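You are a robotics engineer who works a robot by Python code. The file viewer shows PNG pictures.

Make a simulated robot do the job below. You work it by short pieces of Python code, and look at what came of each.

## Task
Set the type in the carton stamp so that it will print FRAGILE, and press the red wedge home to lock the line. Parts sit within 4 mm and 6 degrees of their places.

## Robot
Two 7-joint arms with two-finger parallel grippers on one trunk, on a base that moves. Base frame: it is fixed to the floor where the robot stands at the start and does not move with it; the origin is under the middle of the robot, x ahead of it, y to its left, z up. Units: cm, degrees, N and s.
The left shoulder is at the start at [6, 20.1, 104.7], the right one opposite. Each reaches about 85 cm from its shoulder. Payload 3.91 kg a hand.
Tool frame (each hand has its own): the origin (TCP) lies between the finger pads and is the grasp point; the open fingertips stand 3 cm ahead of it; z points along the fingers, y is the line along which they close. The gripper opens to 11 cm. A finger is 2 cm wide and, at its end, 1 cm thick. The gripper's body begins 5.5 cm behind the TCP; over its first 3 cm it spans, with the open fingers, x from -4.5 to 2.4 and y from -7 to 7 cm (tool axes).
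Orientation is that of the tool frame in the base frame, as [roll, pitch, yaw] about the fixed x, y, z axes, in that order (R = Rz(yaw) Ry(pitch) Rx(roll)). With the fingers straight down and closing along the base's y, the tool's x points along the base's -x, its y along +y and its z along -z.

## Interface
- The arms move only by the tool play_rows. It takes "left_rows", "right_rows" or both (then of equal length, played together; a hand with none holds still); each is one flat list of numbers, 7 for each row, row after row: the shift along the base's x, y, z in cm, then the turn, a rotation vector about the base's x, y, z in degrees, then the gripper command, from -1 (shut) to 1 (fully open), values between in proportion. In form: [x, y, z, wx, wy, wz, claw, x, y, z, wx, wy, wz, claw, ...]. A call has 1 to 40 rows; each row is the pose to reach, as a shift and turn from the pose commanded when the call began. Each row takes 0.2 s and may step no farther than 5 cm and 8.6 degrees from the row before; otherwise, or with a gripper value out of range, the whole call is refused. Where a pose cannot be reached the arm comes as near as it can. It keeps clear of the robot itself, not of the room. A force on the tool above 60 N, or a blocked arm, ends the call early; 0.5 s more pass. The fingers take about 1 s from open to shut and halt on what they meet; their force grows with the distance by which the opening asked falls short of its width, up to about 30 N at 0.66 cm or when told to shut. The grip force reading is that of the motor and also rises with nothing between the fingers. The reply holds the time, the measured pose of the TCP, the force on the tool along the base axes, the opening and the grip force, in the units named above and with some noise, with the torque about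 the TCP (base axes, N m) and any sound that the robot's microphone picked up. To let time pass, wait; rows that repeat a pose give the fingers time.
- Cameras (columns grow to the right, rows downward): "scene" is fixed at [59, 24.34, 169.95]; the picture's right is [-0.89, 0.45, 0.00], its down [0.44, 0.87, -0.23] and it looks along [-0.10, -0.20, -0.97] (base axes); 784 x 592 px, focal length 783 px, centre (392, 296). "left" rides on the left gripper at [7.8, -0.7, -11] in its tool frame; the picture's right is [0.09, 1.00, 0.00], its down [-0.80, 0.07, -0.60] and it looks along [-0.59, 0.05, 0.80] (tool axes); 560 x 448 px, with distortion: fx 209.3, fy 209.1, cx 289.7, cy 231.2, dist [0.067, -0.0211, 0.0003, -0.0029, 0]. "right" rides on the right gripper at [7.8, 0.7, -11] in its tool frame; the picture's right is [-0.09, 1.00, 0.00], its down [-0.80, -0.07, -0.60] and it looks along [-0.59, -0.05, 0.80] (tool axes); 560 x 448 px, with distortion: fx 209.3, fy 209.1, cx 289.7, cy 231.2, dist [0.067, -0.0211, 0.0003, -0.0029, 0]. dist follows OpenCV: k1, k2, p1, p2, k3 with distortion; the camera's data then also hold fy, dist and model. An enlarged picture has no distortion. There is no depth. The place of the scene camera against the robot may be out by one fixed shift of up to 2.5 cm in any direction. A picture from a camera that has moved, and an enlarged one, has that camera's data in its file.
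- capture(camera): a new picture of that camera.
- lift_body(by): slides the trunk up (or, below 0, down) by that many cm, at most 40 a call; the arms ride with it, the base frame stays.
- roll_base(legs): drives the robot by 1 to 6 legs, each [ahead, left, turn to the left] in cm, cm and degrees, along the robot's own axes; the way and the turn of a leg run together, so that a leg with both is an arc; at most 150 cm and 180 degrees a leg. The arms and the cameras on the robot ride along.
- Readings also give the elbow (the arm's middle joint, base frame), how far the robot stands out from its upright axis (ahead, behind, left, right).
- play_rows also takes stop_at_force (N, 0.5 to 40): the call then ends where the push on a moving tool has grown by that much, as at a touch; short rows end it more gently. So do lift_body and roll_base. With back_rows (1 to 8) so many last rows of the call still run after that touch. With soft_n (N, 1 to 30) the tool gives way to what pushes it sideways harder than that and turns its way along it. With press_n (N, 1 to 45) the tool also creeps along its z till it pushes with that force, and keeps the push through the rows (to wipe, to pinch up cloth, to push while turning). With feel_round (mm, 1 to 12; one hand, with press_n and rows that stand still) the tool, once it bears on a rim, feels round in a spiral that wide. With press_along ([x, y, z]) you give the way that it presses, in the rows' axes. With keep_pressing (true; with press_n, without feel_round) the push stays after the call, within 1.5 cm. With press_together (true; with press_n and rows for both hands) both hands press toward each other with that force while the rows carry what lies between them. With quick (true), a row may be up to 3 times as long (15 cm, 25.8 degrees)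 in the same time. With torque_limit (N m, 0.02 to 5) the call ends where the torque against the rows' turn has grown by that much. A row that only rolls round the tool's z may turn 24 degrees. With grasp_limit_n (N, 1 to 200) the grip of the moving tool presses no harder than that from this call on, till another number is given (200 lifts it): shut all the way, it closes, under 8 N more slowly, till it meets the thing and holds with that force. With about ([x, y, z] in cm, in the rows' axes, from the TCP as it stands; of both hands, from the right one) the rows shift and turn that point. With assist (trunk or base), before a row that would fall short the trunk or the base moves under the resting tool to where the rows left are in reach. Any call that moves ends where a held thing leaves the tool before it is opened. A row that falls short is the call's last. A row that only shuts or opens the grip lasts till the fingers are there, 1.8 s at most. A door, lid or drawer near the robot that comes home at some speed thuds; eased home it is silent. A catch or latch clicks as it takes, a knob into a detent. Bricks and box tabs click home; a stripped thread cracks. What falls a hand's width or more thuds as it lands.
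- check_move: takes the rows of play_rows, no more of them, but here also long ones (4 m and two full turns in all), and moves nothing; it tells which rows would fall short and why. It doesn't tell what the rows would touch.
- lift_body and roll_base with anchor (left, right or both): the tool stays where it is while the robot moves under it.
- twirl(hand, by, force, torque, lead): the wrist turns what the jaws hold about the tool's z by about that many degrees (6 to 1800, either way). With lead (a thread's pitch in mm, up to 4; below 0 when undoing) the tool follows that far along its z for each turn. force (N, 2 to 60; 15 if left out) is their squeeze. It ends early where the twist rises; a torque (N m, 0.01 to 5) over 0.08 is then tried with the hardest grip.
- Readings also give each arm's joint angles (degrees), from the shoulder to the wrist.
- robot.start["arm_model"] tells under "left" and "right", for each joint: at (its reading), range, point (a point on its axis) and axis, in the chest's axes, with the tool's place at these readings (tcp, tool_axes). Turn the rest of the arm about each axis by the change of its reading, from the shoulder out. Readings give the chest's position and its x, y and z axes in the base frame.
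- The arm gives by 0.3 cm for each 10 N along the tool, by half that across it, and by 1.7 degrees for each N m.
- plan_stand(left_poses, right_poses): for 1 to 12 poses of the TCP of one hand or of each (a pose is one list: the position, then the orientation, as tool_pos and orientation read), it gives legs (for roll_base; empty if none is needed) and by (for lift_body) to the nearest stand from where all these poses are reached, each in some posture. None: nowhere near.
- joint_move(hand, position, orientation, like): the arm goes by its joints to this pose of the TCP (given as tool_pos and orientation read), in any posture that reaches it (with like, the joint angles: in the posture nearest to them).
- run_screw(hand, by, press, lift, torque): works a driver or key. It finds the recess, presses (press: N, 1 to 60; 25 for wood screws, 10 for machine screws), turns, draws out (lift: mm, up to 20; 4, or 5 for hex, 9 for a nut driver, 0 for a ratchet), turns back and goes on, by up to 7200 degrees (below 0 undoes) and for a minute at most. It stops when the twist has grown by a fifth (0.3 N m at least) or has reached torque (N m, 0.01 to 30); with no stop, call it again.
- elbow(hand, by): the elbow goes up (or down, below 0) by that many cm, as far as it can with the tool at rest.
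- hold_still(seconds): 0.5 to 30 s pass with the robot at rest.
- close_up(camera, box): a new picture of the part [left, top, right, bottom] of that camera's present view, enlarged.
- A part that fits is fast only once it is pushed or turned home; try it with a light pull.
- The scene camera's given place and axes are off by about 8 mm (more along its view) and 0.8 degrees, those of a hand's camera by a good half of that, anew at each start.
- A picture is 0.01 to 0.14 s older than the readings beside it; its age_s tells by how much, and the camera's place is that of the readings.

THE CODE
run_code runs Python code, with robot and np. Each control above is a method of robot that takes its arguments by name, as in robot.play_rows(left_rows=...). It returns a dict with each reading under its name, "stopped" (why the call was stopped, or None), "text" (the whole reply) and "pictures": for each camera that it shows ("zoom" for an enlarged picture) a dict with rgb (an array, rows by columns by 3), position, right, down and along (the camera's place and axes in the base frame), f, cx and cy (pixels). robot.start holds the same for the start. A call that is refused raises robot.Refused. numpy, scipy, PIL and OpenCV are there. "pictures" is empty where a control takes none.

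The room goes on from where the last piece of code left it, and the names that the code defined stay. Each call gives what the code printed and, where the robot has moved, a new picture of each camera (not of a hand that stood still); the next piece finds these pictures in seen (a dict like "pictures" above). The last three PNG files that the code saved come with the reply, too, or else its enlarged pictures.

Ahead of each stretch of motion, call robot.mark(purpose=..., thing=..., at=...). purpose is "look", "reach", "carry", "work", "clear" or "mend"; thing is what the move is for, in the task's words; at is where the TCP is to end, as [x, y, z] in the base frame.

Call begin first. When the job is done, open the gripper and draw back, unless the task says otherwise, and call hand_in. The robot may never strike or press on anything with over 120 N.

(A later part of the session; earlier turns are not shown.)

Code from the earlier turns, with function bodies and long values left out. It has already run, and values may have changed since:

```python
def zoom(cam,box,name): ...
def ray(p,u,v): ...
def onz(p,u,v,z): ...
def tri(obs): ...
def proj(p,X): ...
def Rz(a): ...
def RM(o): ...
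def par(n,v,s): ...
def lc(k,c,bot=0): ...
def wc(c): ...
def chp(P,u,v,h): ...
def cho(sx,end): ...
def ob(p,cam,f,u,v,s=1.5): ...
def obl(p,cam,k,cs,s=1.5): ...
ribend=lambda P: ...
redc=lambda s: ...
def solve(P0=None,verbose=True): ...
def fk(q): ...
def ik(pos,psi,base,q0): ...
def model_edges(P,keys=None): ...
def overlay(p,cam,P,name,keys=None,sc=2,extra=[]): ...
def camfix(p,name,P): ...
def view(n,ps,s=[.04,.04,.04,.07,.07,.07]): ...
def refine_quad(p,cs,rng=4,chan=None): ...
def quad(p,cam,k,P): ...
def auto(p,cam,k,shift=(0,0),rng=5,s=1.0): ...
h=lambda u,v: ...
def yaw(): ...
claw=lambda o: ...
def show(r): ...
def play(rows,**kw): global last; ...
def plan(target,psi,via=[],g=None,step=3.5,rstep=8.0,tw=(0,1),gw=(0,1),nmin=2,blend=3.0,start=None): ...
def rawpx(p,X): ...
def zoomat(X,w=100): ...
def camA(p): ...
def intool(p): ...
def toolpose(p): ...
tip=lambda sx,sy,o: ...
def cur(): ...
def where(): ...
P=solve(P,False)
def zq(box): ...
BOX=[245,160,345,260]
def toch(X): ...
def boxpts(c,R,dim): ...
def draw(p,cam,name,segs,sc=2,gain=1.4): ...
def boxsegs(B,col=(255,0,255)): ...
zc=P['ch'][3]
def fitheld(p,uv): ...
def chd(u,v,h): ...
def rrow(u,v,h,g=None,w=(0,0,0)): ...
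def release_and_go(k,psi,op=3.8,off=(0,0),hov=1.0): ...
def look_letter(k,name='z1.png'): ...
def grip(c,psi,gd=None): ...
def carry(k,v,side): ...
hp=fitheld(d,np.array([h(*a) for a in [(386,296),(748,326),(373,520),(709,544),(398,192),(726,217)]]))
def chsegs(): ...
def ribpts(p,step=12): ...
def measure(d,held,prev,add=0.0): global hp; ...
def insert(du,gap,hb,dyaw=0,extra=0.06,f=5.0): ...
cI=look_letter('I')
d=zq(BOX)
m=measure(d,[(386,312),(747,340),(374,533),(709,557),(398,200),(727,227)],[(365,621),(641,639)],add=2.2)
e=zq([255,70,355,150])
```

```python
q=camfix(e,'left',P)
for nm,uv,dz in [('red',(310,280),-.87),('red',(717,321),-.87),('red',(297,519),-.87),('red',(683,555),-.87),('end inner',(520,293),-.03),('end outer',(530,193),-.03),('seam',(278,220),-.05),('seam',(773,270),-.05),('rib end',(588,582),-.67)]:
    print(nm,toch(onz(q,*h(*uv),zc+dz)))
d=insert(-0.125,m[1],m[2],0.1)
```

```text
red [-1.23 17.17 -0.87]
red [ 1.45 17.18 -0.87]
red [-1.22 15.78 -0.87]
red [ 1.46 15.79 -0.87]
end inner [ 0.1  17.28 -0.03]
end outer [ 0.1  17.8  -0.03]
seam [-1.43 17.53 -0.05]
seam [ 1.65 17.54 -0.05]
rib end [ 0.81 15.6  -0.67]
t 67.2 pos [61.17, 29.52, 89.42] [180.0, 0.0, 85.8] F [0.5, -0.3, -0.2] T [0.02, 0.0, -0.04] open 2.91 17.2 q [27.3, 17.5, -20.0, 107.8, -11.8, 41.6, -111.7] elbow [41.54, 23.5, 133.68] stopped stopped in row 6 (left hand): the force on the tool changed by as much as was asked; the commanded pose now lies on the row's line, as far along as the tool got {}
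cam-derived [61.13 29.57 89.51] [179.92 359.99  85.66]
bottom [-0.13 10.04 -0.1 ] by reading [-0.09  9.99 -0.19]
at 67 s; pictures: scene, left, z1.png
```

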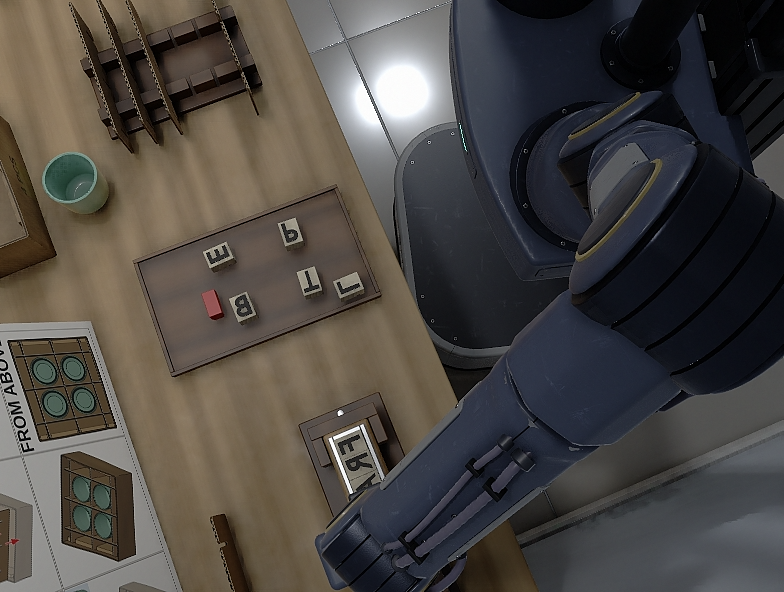

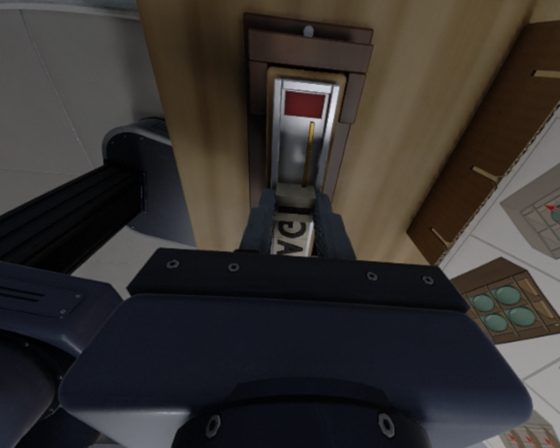

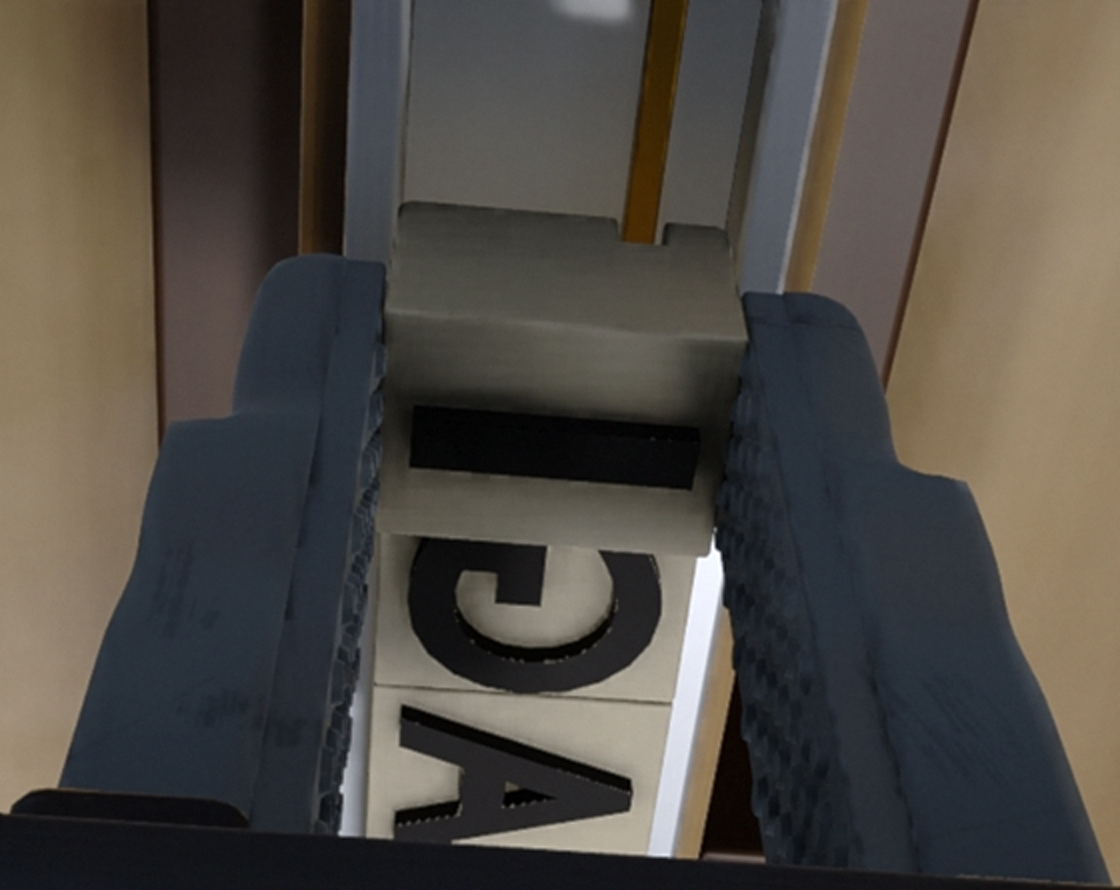

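```python
m=measure(d,[(386,312),(747,340),(374,533),(709,557),(398,200),(727,227)],[(374,684),(671,704)],add=2.2)
print(ribpts(d,12).T)
```

```text
held [-0.09  0.    2.06  0.13  0.94 -0.13] res 0.32993690963112565
foot [-0.13 10.04 -0.1 ] channel middle -0.066 prev [[-1.56  6.63  1.23]
 [ 1.4   6.65  1.23]] width 2.964592174630619 du 0.062 gap 0.1 dyaw 0.22
[[12.95 12.73 12.52 12.3  12.08 11.85 11.62 11.39 11.15 10.91]
 [ 0.61  0.61  0.62  0.62  0.62  0.62  0.62  0.62  0.62  0.63]
 [ 0.33  0.32  0.32  0.32  0.32  0.32  0.32  0.32  0.32  0.3 ]]
at 67 s; pictures: none, as the robot has not moved
```

```python
rows=[rrow(.07,.04,.05,w=(0,0,.1)),rrow(.08,.04,-.05,w=(0,0,.1))]+[rrow(.08,v,-z,w=(0,0,.1)) for v,z in [(.04,.25),(.03,.45),(0,.58),(-.12,.62),(-.14,.72)]]
r=play(rows,stop_at_force=5);p,R=where();print('bottom',toch(p+R@(hp[:3]+[0,0,2.1])),toch(np.array(r['left_tool_pos'])+R@(hp[:3]+[0,0,2.1])))
d=zq(BOX);draw(d,'left','z1.png',[])
```

```text
t 69.1 pos [61.34, 29.31, 88.85] [179.9, 0.0, 85.8] F [0.2, 0.5, 0.2] T [-0.02, -0.02, 0.01] open 2.91 17.5 q [27.5, 18.5, -19.9, 108.2, -11.7, 40.2, -111.5] elbow [41.76, 23.52, 133.21] stopped None {}
cam-derived [61.18 29.45 88.76] [179.84 359.89  85.67]
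bottom [-0.06  9.93 -0.85] [ 0.1   9.8  -0.76]
at 69 s; pictures: scene, left, z1.png
```

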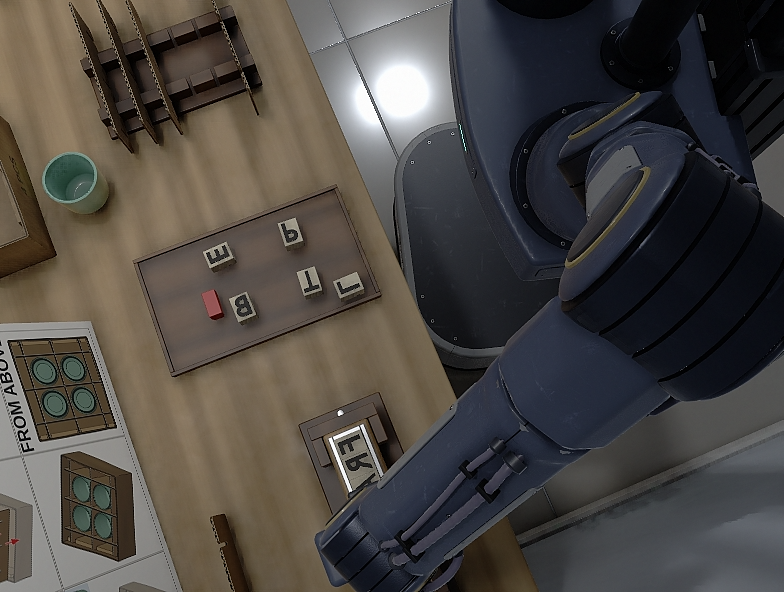

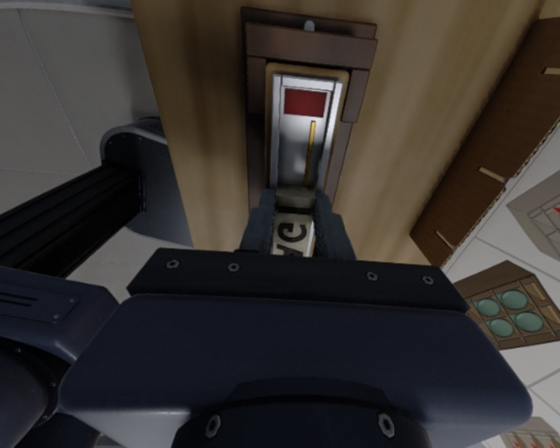

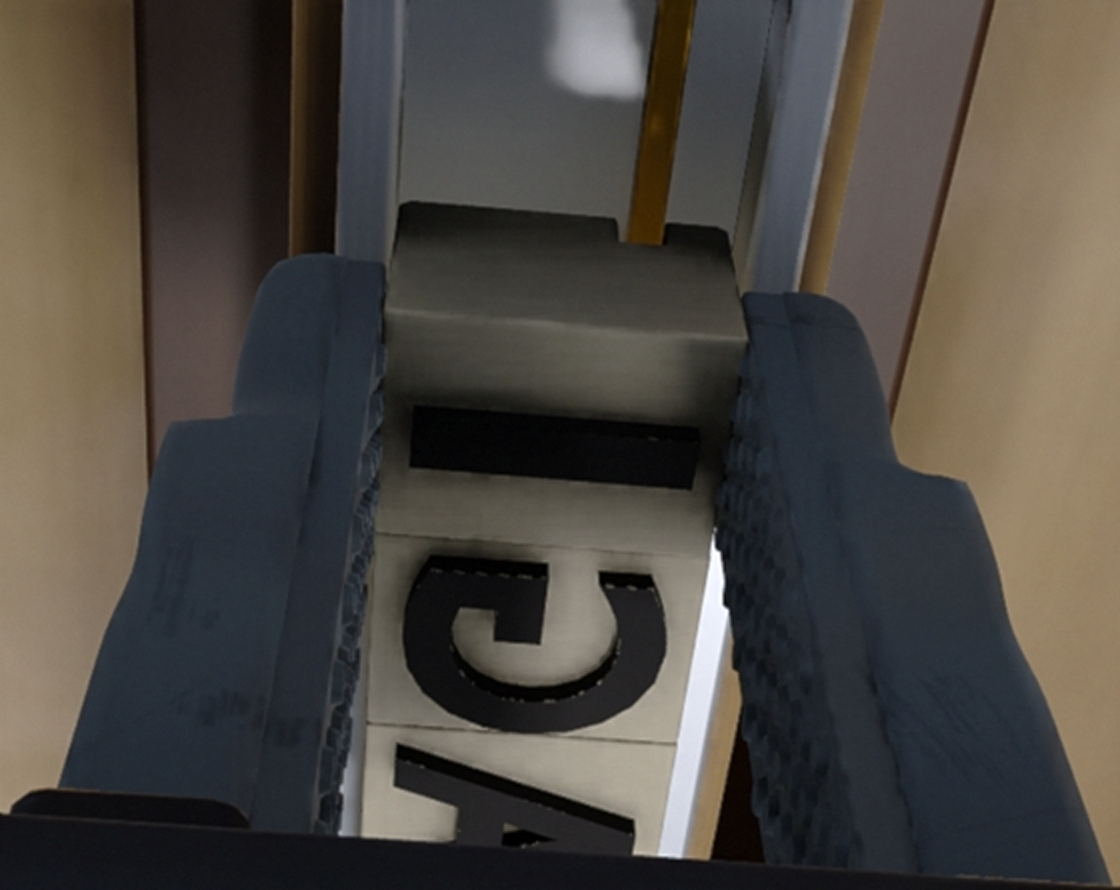

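```python
release_and_go('L',(P['lL'][2]-90)%360,op=3.7,off=(-.08,.45))
def look_letter(k,name='z1.png',rng=14,chan=None):
    z=zq([240,150,350,238]);pr=quad(z,'left',k,P)
    cs=refine_quad(z,pr,rng,chan)
    if all(cs): cs=refine_quad(z,cs,3,chan)
    q=camfix(z,'left',P);zt=P['zt'][0]
    segs=[(a(P),b(P),(0,255,0)) for kk,a,b in model_edges(P,[k,'T','B'])]
    out=None
    if all(cs):
        X=np.array([onz(q,u,v,zt) for u,v in cs]);c=X.mean(0);up=(X[0]+X[1]-X[2]-X[3])/2;lf=(X[0]+X[3]-X[1]-X[2])/2
        th=np.degrees(np.arctan2(up[1],up[0]));print(k,'seen',c,th,'size',np.linalg.norm(up),np.linalg.norm(lf),'model',P['w' if k=='w' else 'l'+k])
        segs+=[(X[i],X[(i+1)%4],(255,0,255)) for i in range(4)];out=c
    draw(z,'left',name,segs);return out
cL=look_letter('L')
s=zoom('scene',[280,420,460,556],'z3.png')
```

```text
t 69.8 pos [61.29, 29.28, 88.86] [180.0, 0.0, 85.8] F [-0.4, 0.6, 0.5] T [0.05, -0.03, 0.0] open 3.69 0.0 q [27.5, 18.5, -19.9, 108.3, -11.8, 40.2, -111.5] elbow [41.76, 23.52, 133.21] stopped None {'left_mean force': [0.37, 0.22, -0.33], 'right_mean force': [0.02, 0.27, 0.31]}
13
t 72.9 pos [53.13, 4.12, 84.78] [180.0, -0.1, 86.2] F [-0.1, 0.4, 0.5] T [-0.02, -0.01, -0.01] open 3.69 0.1 q [-7.9, 27.6, -11.9, 131.4, -36.9, 24.9, -41.9] elbow [44.88, 14.47, 133.58] stopped None {}
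cam-derived [53.01  4.02 84.72] [179.9  359.85  86.23]
L seen [52.88  3.75 80.8 ] 176.06689617351492 size 2.9881999050149735 2.1739366525987984 model [ 52.95   3.72 176.3 ]
at 73 s; pictures: scene, left, z1.png, z3.png
```

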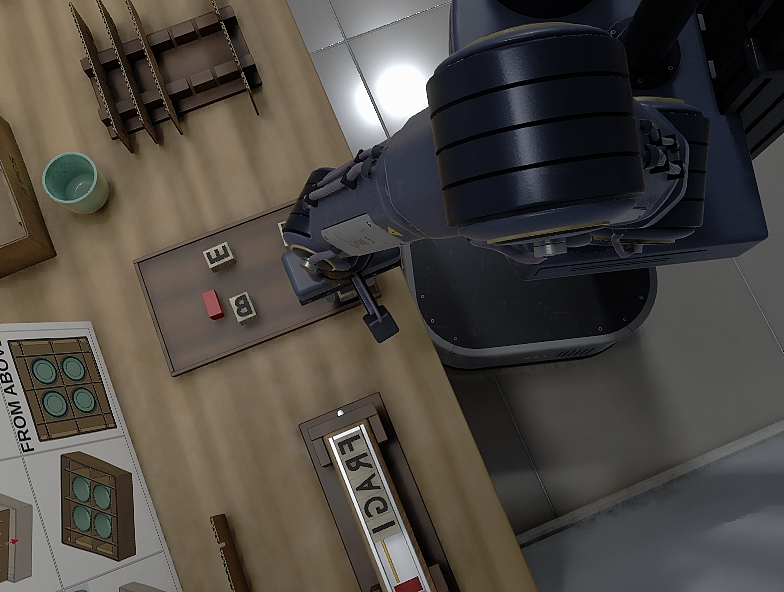

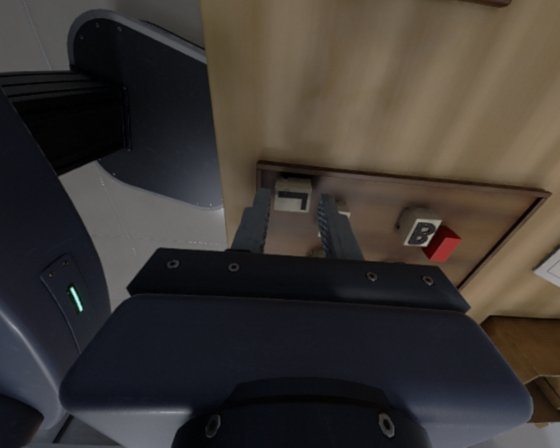

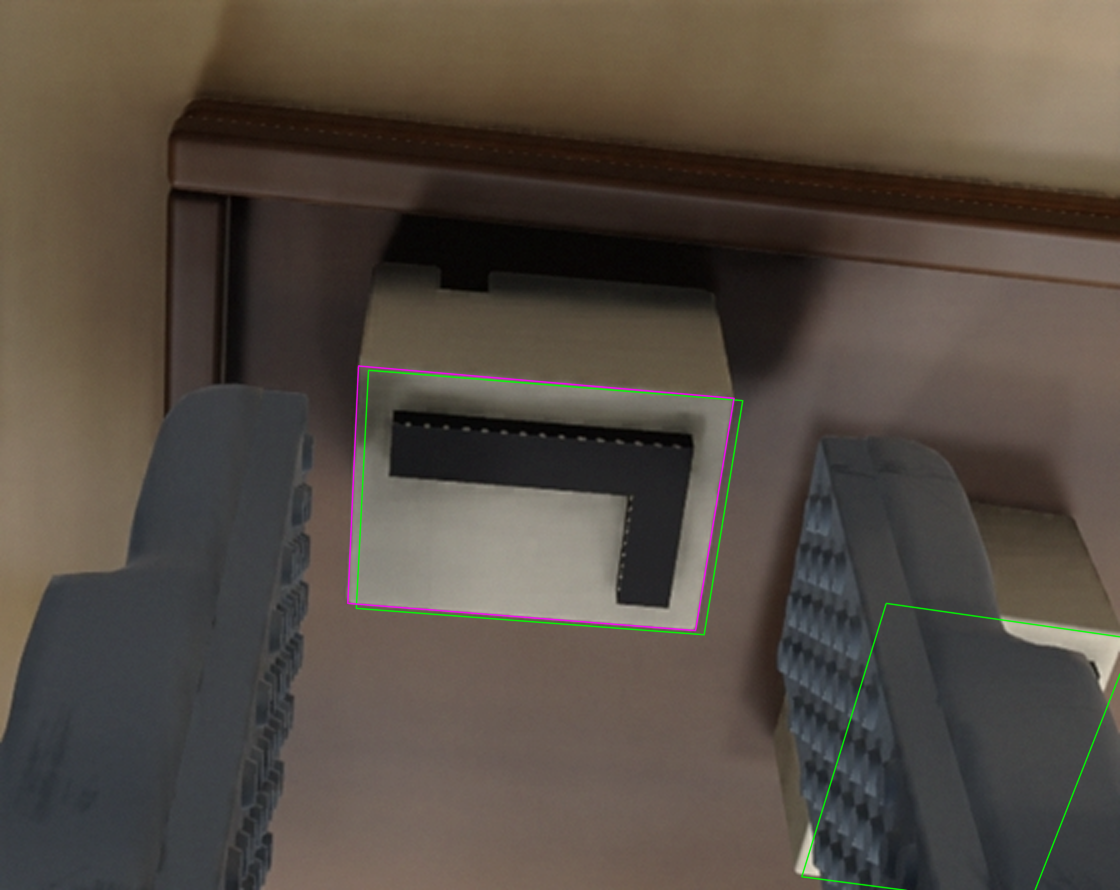

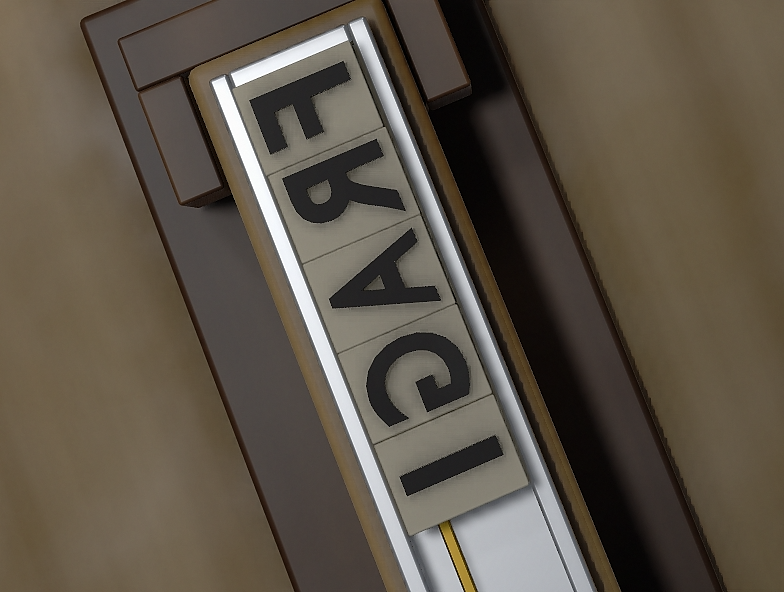

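```python
grip(cL+[-.06,.45,0],86.2)
carry('L',12.1+.25,270)
d=zq(BOX);draw(d,'left','z1.png',chsegs())
```

```text
t 74.4 pos [52.74, 4.37, 82.96] [-179.8, 0.3, 86.7] F [-0.1, 0.3, 0.3] T [-0.05, -0.01, 0.0] open 3.69 0.0 q [-7.5, 31.0, -13.7, 132.0, -38.7, 20.5, -40.3] elbow [46.45, 13.56, 132.71] stopped None {}
cam-derived [52.73  4.37 83.15] [180.26   0.31  86.67]
t 75.5 pos [52.76, 4.36, 82.96] [-179.6, 0.4, 86.1] F [-0.6, -0.2, -0.3] T [0.02, 0.0, -0.02] open 2.89 17.4 q [-7.1, 31.0, -13.3, 131.9, -38.6, 20.8, -40.9] elbow [46.55, 13.43, 132.74] stopped None {'left_mean force': [0.02, 0.15, -0.08], 'right_mean force': [0.05, 0.15, -0.12]}
27
t 81.3 pos [61.79, 31.61, 91.07] [179.6, -0.1, -94.2] F [-0.2, 0.2, -0.9] T [-0.01, 0.02, 0.0] open 2.88 17.6 q [11.3, 20.5, -43.0, 103.9, 1.5, 45.3, 54.9] elbow [42.69, 20.67, 133.52] stopped None {}
cam-derived [61.67 31.69 91.12] [179.59 359.79 265.69]
at 81 s; pictures: scene, left, z1.png
```

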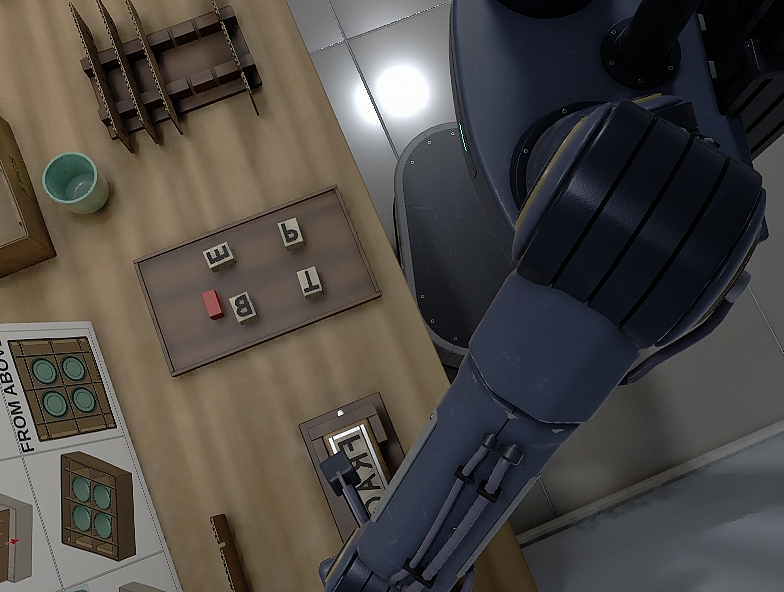

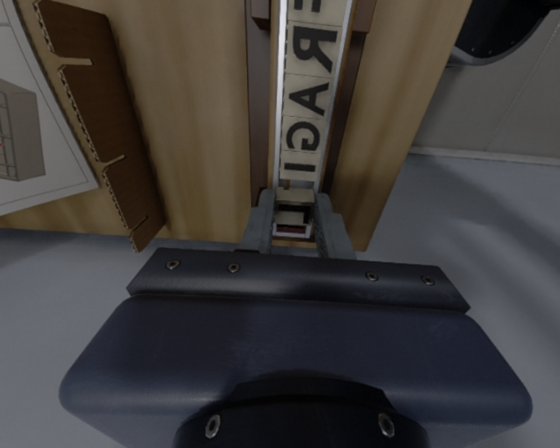

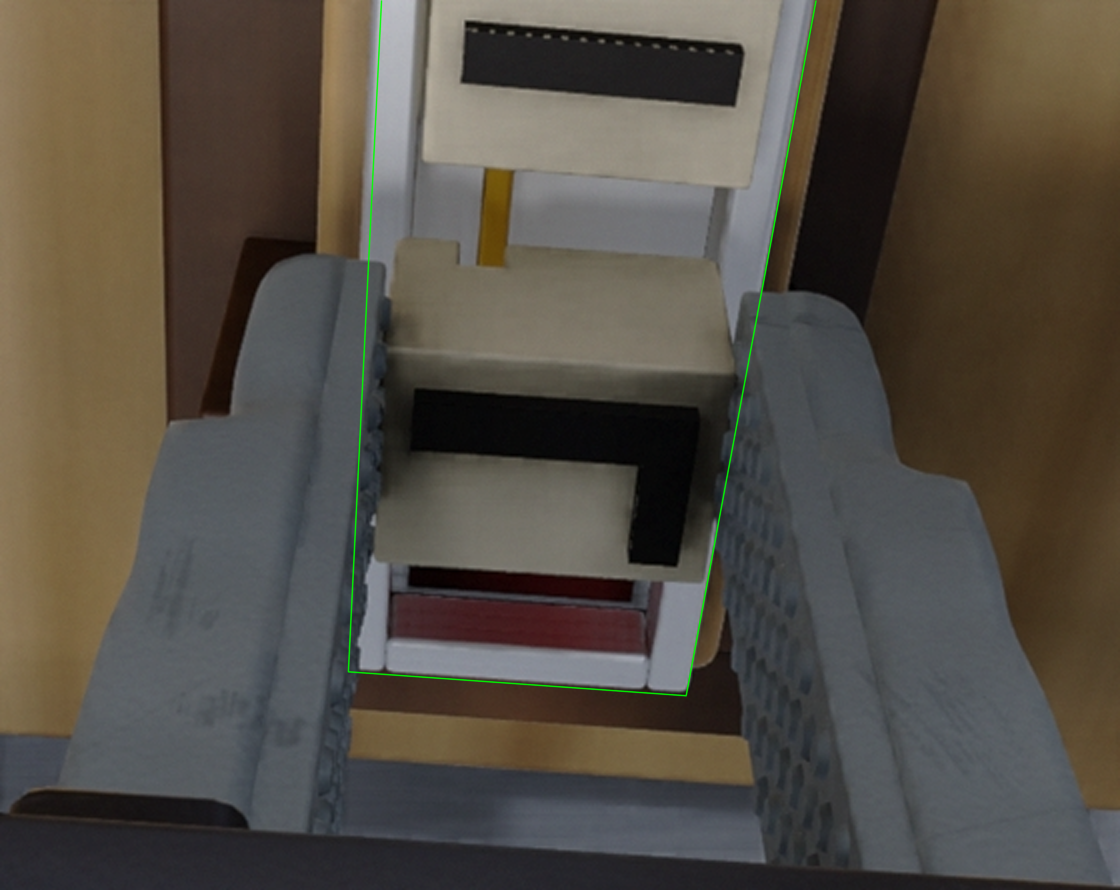

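```python
m=measure(d,[(386,347),(735,374),(374,561),(701,583),(398,238),(717,261)],[(421,161),(750,187)])
q=camfix(d,'left',P)
print('end seams',toch(onz(q,*h(387,660),zc-.03)),toch(onz(q,*h(648,675),zc-.03)))
def du_now():
    d=zq(BOX);p,R=toolpose(d);b=toch(p+R@(hp[:3]+[0,0,2.1]))
    rp=ribpts(d,4)
    if len(rp): rp=rp[(np.abs(rp[:,2]-.3)<.05)&(rp[:,0]<15.3)]
    du=np.median(rp[:,1])-.70-b[0] if len(rp) else None
    print('foot',b,'n',len(rp),'du',du);draw(d,'left','z1.png',chsegs());return du,b,d
fg=m[1]+hp[0]+0.1   # gap between the fingers' edge and the line
print('finger gap',fg)
D=m[2]-0.3;dv=-(fg-0.17)
r=play([rrow(m[0]*a,dv*a,-D*b,w=(0,0,-.15*a)) for a,b in [(.5,.3),(.9,.7),(1,1)]],stop_at_force=5)
du,b,d=du_now()
```

```text
held [-0.56  0.01  2.32  0.05  0.53 -0.36] res 0.4621750119712959
foot [ 0.18 12.82  1.25] channel middle 0.051 prev [[ 1.52 10.96  1.23]
 [-1.49 10.94  1.23]] width 3.0140709939234283 du -0.133 gap 0.77 dyaw -0.08
end seams [ 1.56 17.65 -0.03] [-1.52 17.59 -0.03]
finger gap 0.3131175740845542
t 82.2 pos [61.53, 31.61, 90.17] [179.5, 0.0, -94.3] F [-0.6, -0.3, -0.6] T [0.06, -0.02, 0.01] open 2.88 17.7 q [12.2, 21.5, -42.5, 104.6, 2.3, 43.7, 54.2] elbow [43.29, 20.22, 133.25] stopped None {}
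foot [ 0.12 12.61  0.34] n 5 du -0.0020048898624795836
at 82 s; pictures: scene, left, z1.png
```

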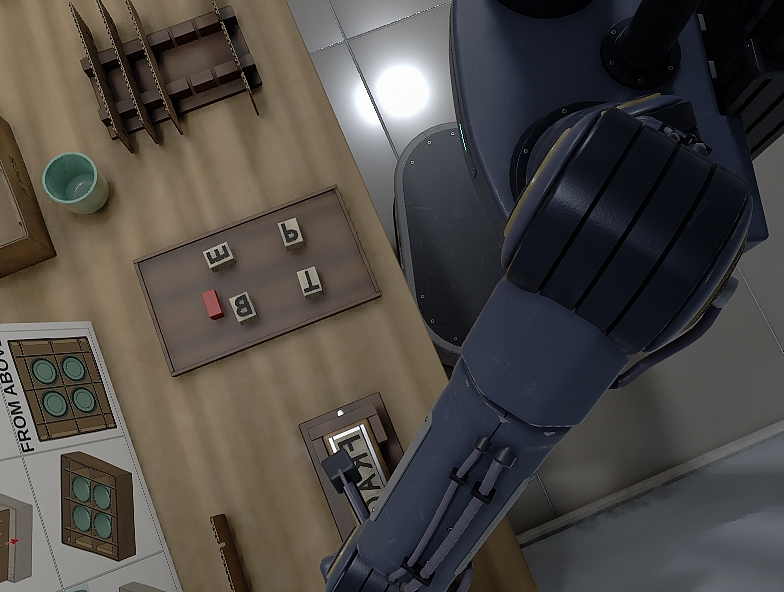

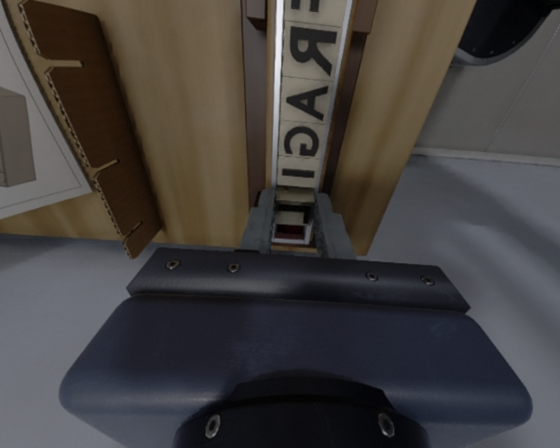

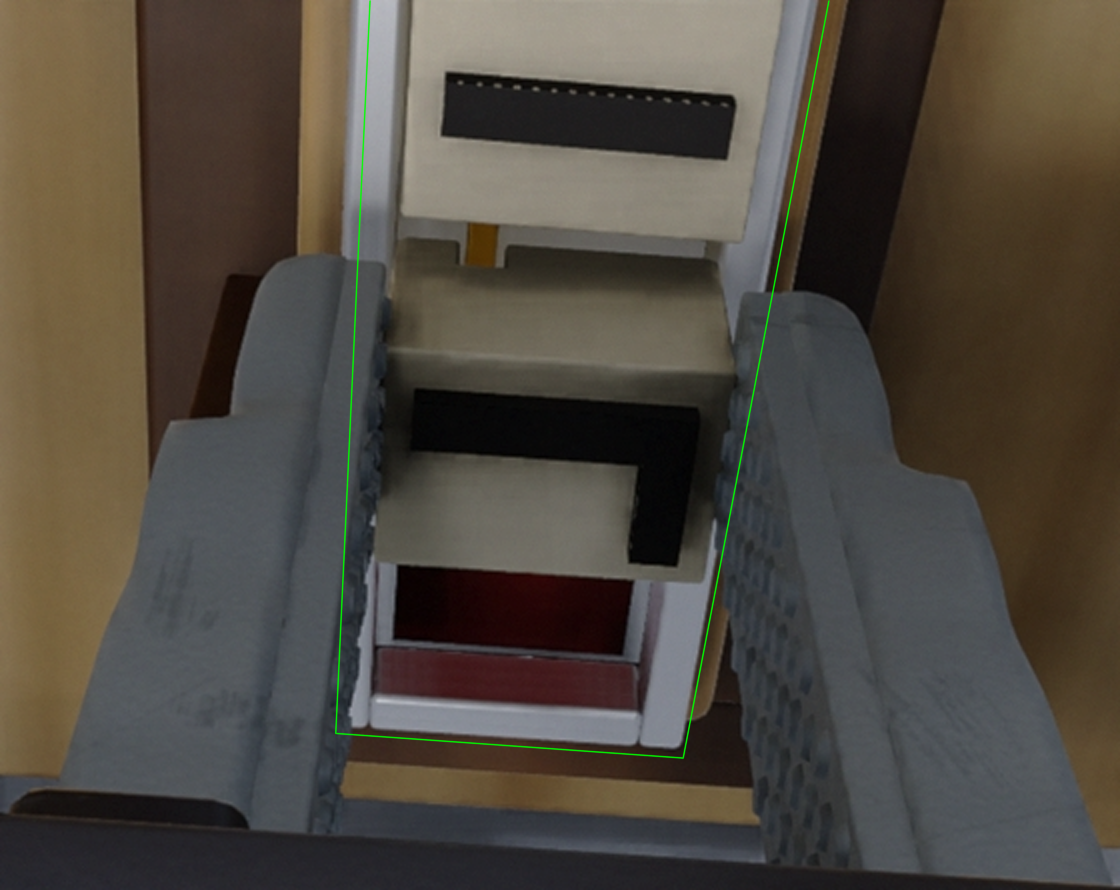

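```python
r=play([rrow(0,0,-z) for z in (.3,.6,.9,1.1,1.25,1.35)],stop_at_force=4);p,R=where();print('bottom',toch(p+R@(hp[:3]+[0,0,2.1])),toch(np.array(r['left_tool_pos'])+R@(hp[:3]+[0,0,2.1])))
d=zq(BOX);draw(d,'left','z1.png',[])
```

```text
t 83.8 pos [61.56, 31.53, 88.86] [179.8, 0.0, -94.3] F [0.8, 0.0, 2.2] T [0.05, -0.06, 0.01] open 2.88 17.7 q [13.7, 23.2, -41.6, 105.0, 3.6, 41.6, 53.1] elbow [44.13, 20.45, 132.86] stopped None {}
cam-derived [61.56 31.54 88.87] [179.54   0.03 265.71]
bottom [ 0.08 12.69 -0.99] [ 0.09 12.68 -1.  ]
at 84 s; pictures: scene, left, z1.png
```

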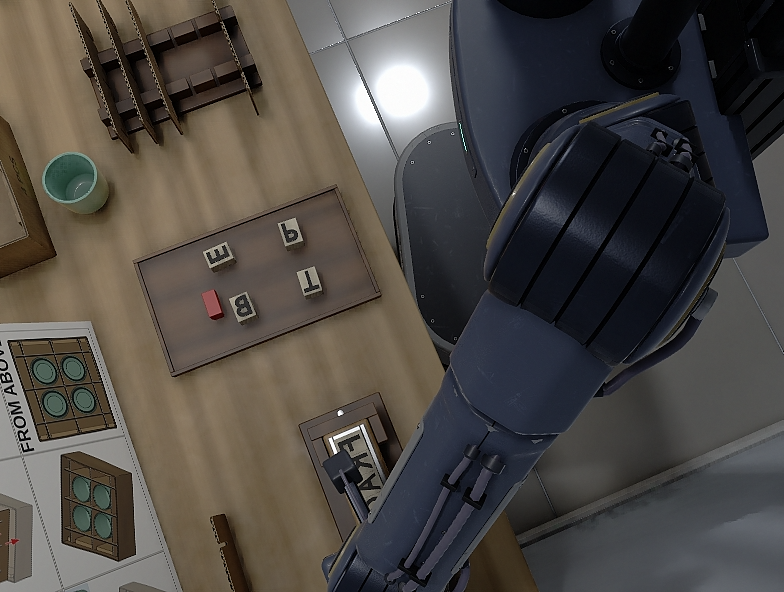

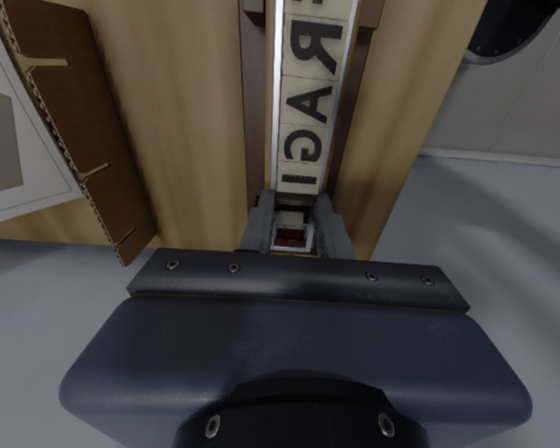

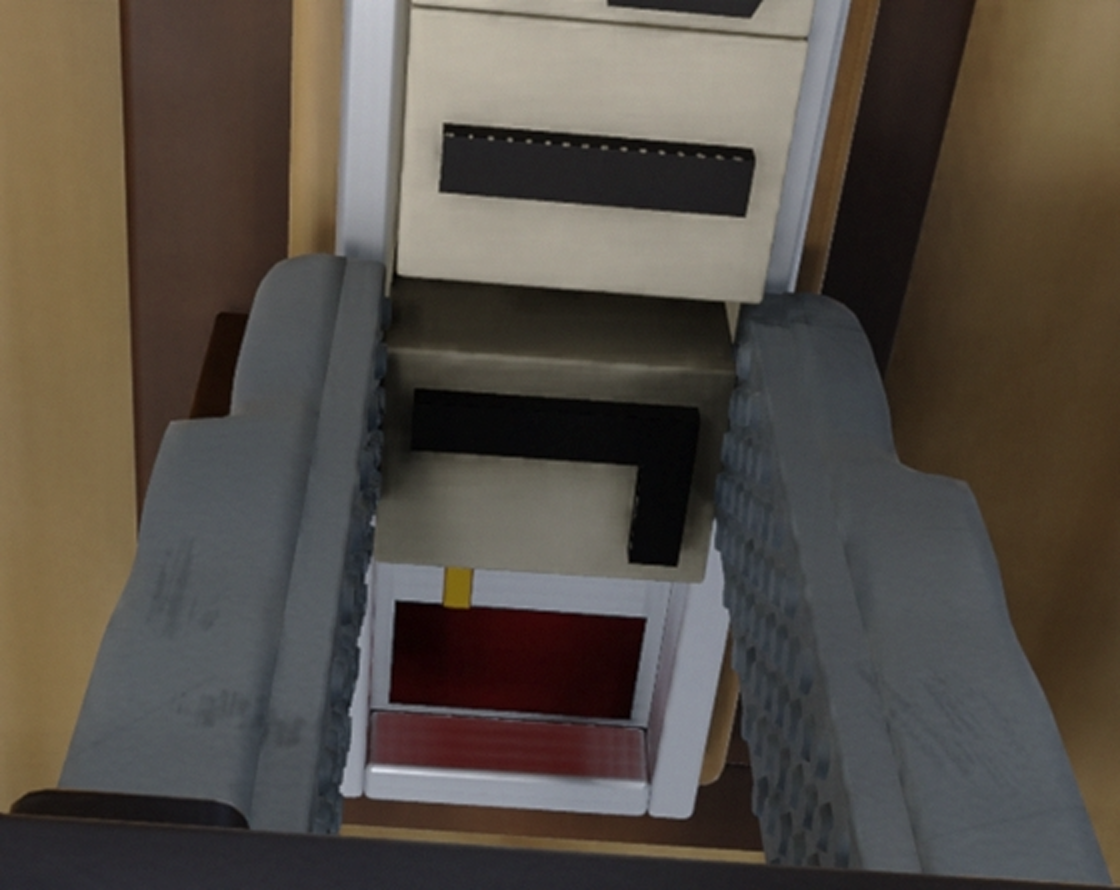

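```python
release_and_go('E',(P['lE'][2]+90)%360,off=(0,-.1))
cE=look_letter('E')
s=zoom('scene',[265,420,485,586],'z3.png')
```

```text
t 84.6 pos [61.57, 31.71, 88.81] [179.8, 0.0, -94.3] F [-0.8, 0.2, -0.1] T [-0.01, -0.02, -0.01] open 3.83 0.1 q [13.8, 23.3, -41.6, 105.1, 3.7, 41.4, 53.0] elbow [44.29, 20.42, 132.96] stopped None {'left_mean force': [-0.1, 0.34, 1.08], 'right_mean force': [-0.04, 0.1, -0.51]}
16
t 88.4 pos [65.01, -6.41, 84.8] [179.8, 0.1, -91.8] F [0.1, -0.4, 0.0] T [-0.01, -0.04, 0.01] open 3.83 0.1 q [-28.5, 48.8, -31.8, 99.7, 5.5, 38.5, 110.3] elbow [47.11, 0.91, 129.8] stopped None {}
cam-derived [64.93 -6.51 84.81] [179.8    0.01 268.26]
E seen [64.85 -6.4  80.8 ] 178.38213152726738 size 3.002920090629414 2.2004003928086124 model [ 64.92  -6.41 178.44]
at 88 s; pictures: scene, left, z1.png, z3.png
```

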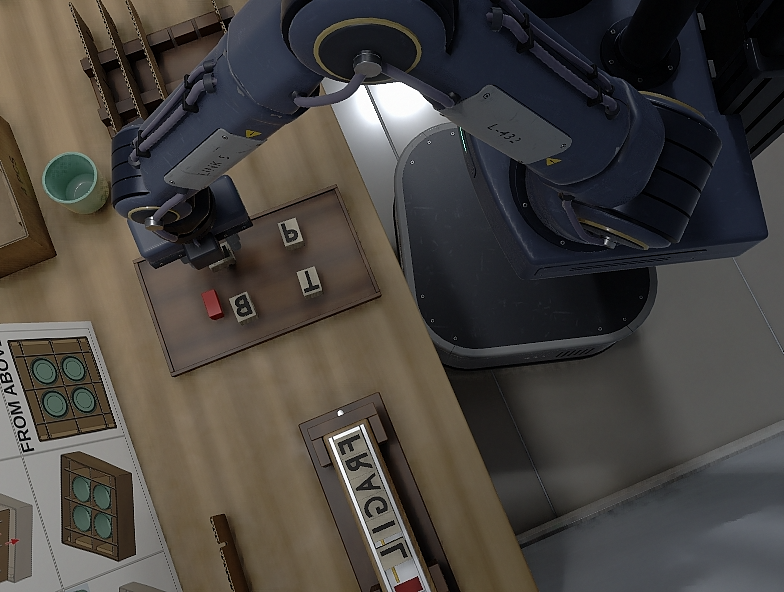

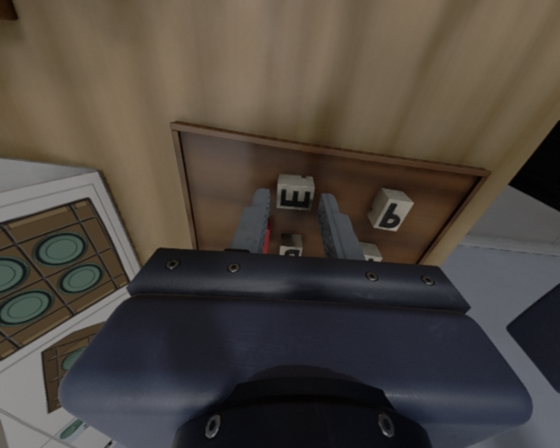

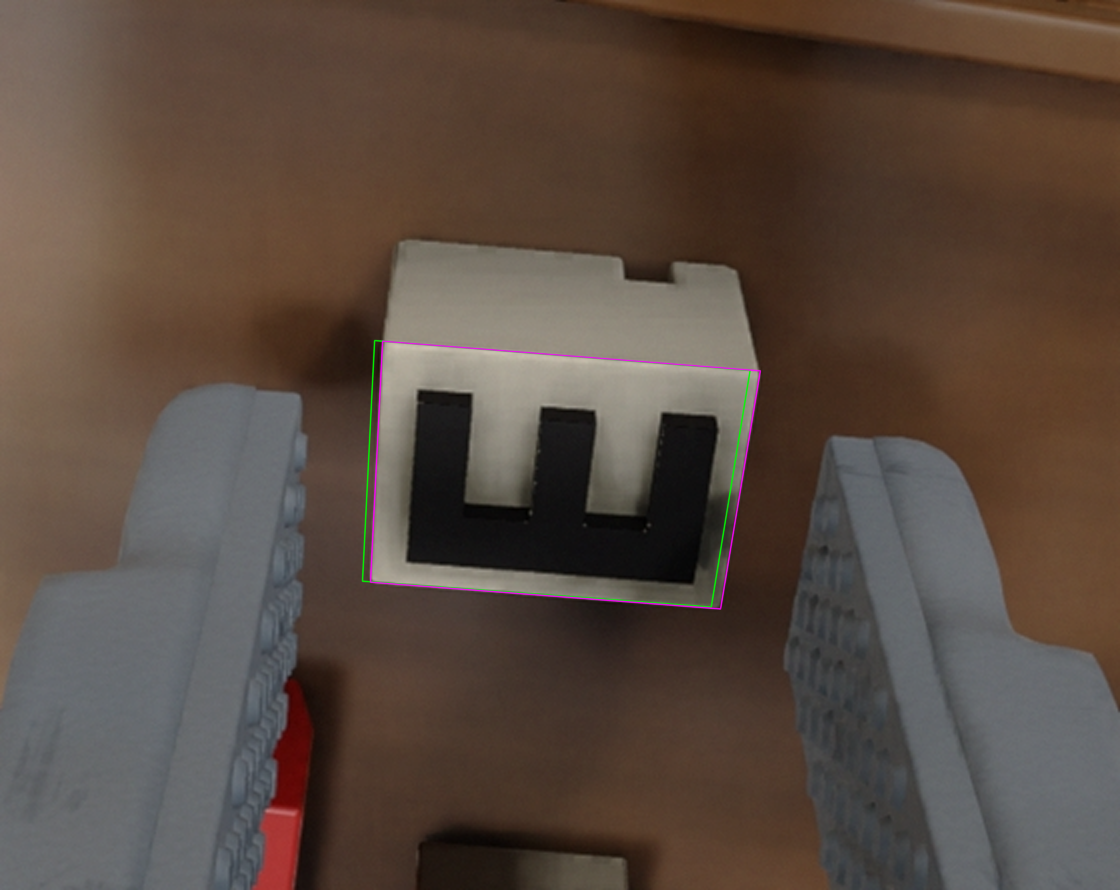

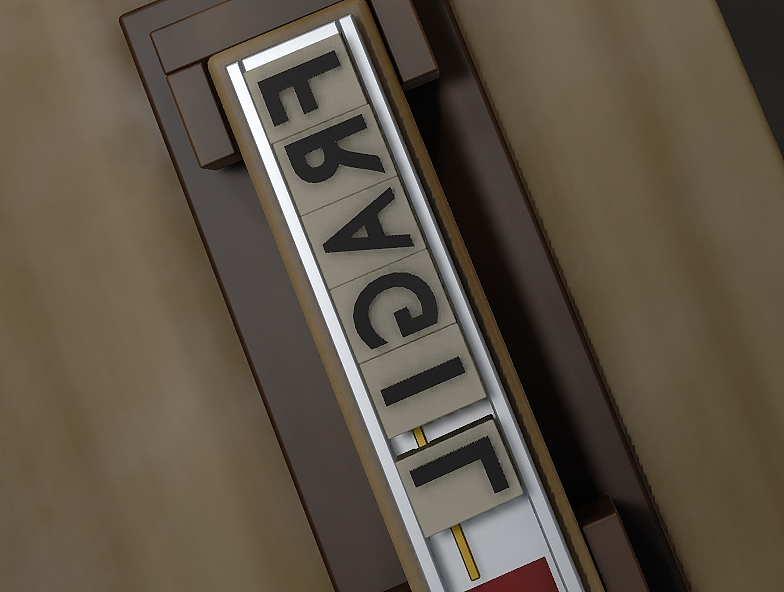

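```python
grip(cE+[0,-.12,0],268.4)
carry('E',15.3,90)
d=zq(BOX);draw(d,'left','z1.png',chsegs())
```

```text
t 89.9 pos [64.78, -6.69, 82.98] [-179.9, 0.0, -91.8] F [-0.3, 0.4, 0.1] T [0.01, -0.04, 0.03] open 3.83 0.1 q [-27.4, 50.9, -31.0, 100.2, 6.2, 35.4, 109.8] elbow [47.72, 0.11, 129.05] stopped None {}
cam-derived [64.81 -6.75 83.  ] [180.18 359.88 268.32]
t 90.9 pos [64.91, -6.69, 83.12] [180.0, -0.1, -91.8] F [1.3, -0.5, 0.9] T [-0.02, -0.01, -0.03] open 2.89 17.7 q [-27.3, 50.9, -31.0, 100.0, 6.2, 35.8, 109.8] elbow [48.0, 0.18, 129.05] stopped None {'left_mean force': [-0.04, -0.18, 0.2], 'right_mean force': [0.04, -0.12, 0.05]}
28
t 97.0 pos [61.64, 34.91, 90.96] [-179.7, -0.2, 85.8] F [0.1, 0.1, -1.2] T [0.0, 0.05, 0.0] open 2.89 17.3 q [37.2, 18.1, -16.0, 100.2, -10.4, 47.1, -119.5] elbow [41.12, 25.01, 132.94] stopped None {}
cam-derived [61.65 35.06 90.8 ] [180.32 359.83  85.77]
at 97 s; pictures: scene, left, z1.png
```

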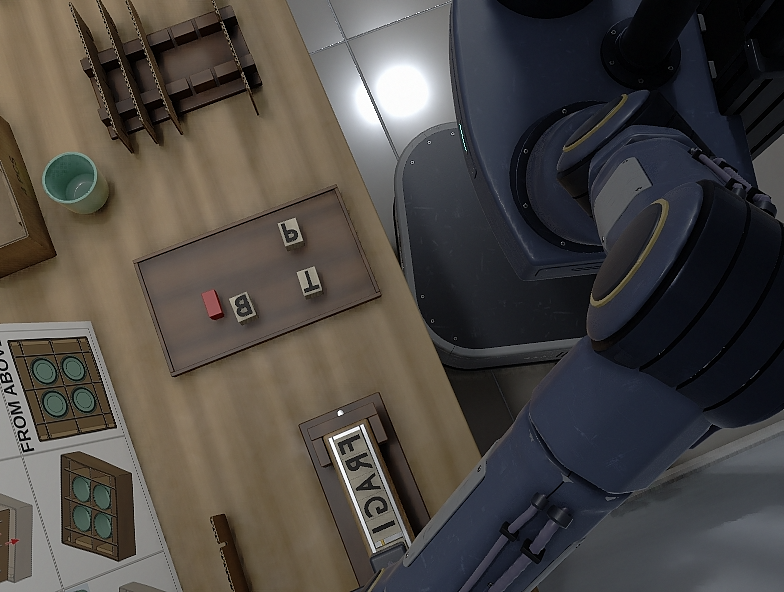

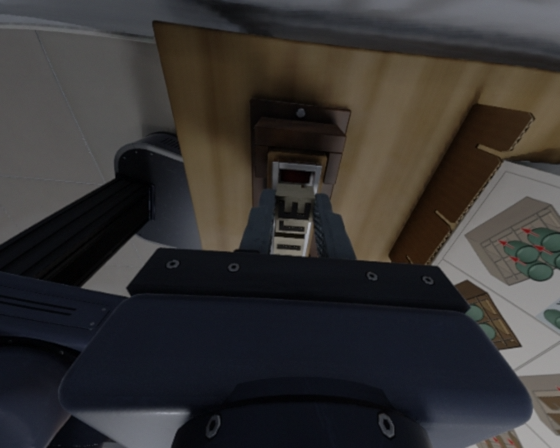

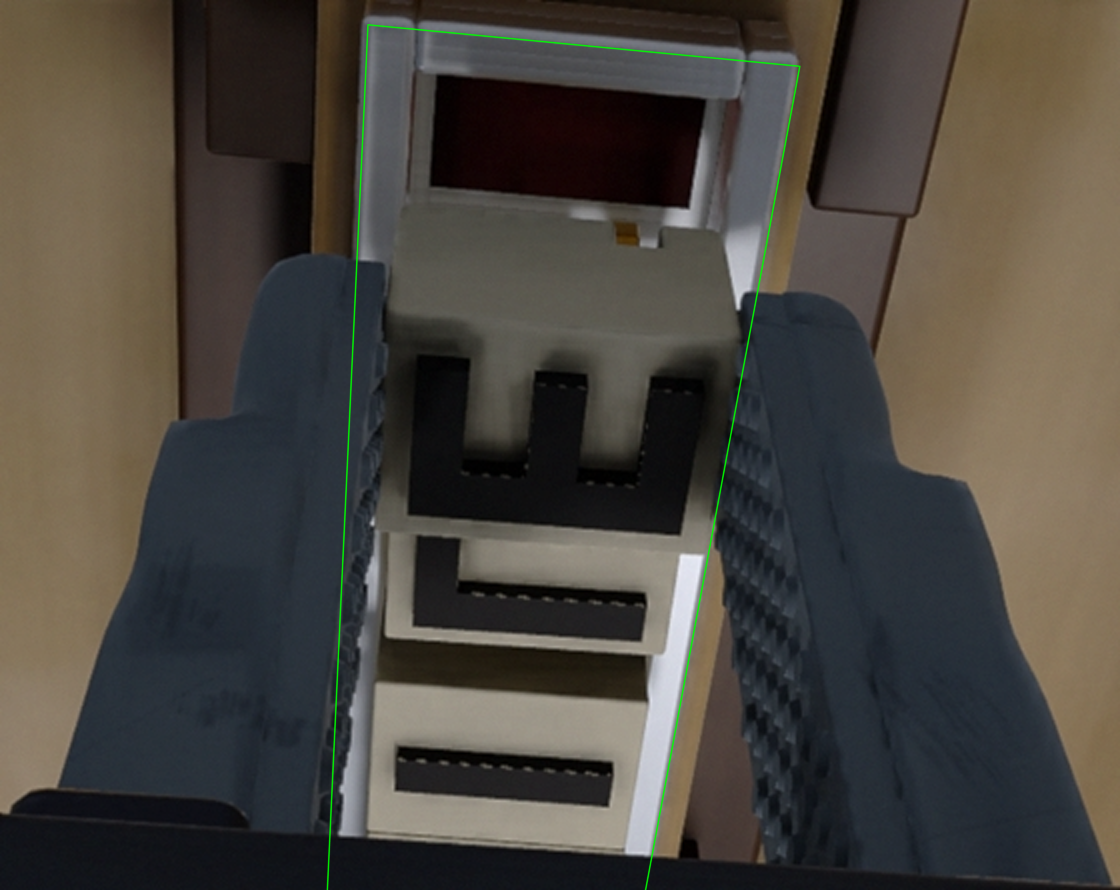

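```python
def pts(d,L):
    q=camfix(d,'left',P);o={}
    for nm,uv,dz in L: o[nm]=toch(onz(q,*h(*uv),zc+dz));print(nm,o[nm])
    return o
hp=fitheld(d,np.array([h(*a) for a in [(388,312),(742,341),(376,529),(705,553),(400,204),(721,230)]]))
p,R=toolpose(d);b=toch(p+R@(hp[:3]+[0,0,2.1]));print('foot',b)
o=pts(d,[('r1',(429,186),-.87),('r2',(688,208),-.87),('s1',(416,50),-.03),('s2',(742,77),-.03),('L1',(384,638),1.23),('L2',(664,655),1.23),('I1',(376,680),1.23),('I2',(647,700),1.23),('rib',(627,236),-.67),('end',(580,85),-.03)])
uc=np.mean([o[k][0] for k in('r1','r2','s1','s2')]);du=uc-b[0];gap=b[1]-1.1-(o['L1'][1]+o['L2'][1])/2-2.2;print(du,gap)
assert abs(du)<.3 and .15<gap<.9
D=b[2]-0.3;dv=-(gap-0.25)
r=play([rrow(du*a,dv*a,-D*c,w=(0,0,-.15*a)) for a,c in [(.5,.3),(.9,.7),(1,1)]],stop_at_force=5)
d=zq(BOX);draw(d,'left','z1.png',[],gain=2)
```

```text
held [-0.26  0.01  2.37  0.22  0.74 -0.03] res 0.2626423052688594
foot [-0.07 15.4   0.89]
r1 [-1.35 15.95 -0.87]
r2 [ 1.3  15.97 -0.87]
s1 [-1.55 17.63 -0.03]
s2 [ 1.5  17.67 -0.03]
L1 [-1.46 11.75  1.23]
L2 [ 1.52 11.83  1.23]
I1 [-1.51 11.18  1.23]
I2 [ 1.43 11.2   1.23]
rib [ 0.7  15.69 -0.67]
end [ 0.   17.44 -0.03]
0.039688497978649914 0.3086932665682651
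t 97.9 pos [61.89, 34.81, 90.44] [-179.7, -0.2, 85.8] F [-0.4, -0.6, -0.6] T [-0.01, 0.05, -0.01] open 2.89 18.1 q [37.2, 18.8, -16.0, 100.2, -10.3, 46.4, -119.2] elbow [41.46, 25.09, 132.75] stopped None {}
at 98 s; pictures: scene, left, z1.png
```

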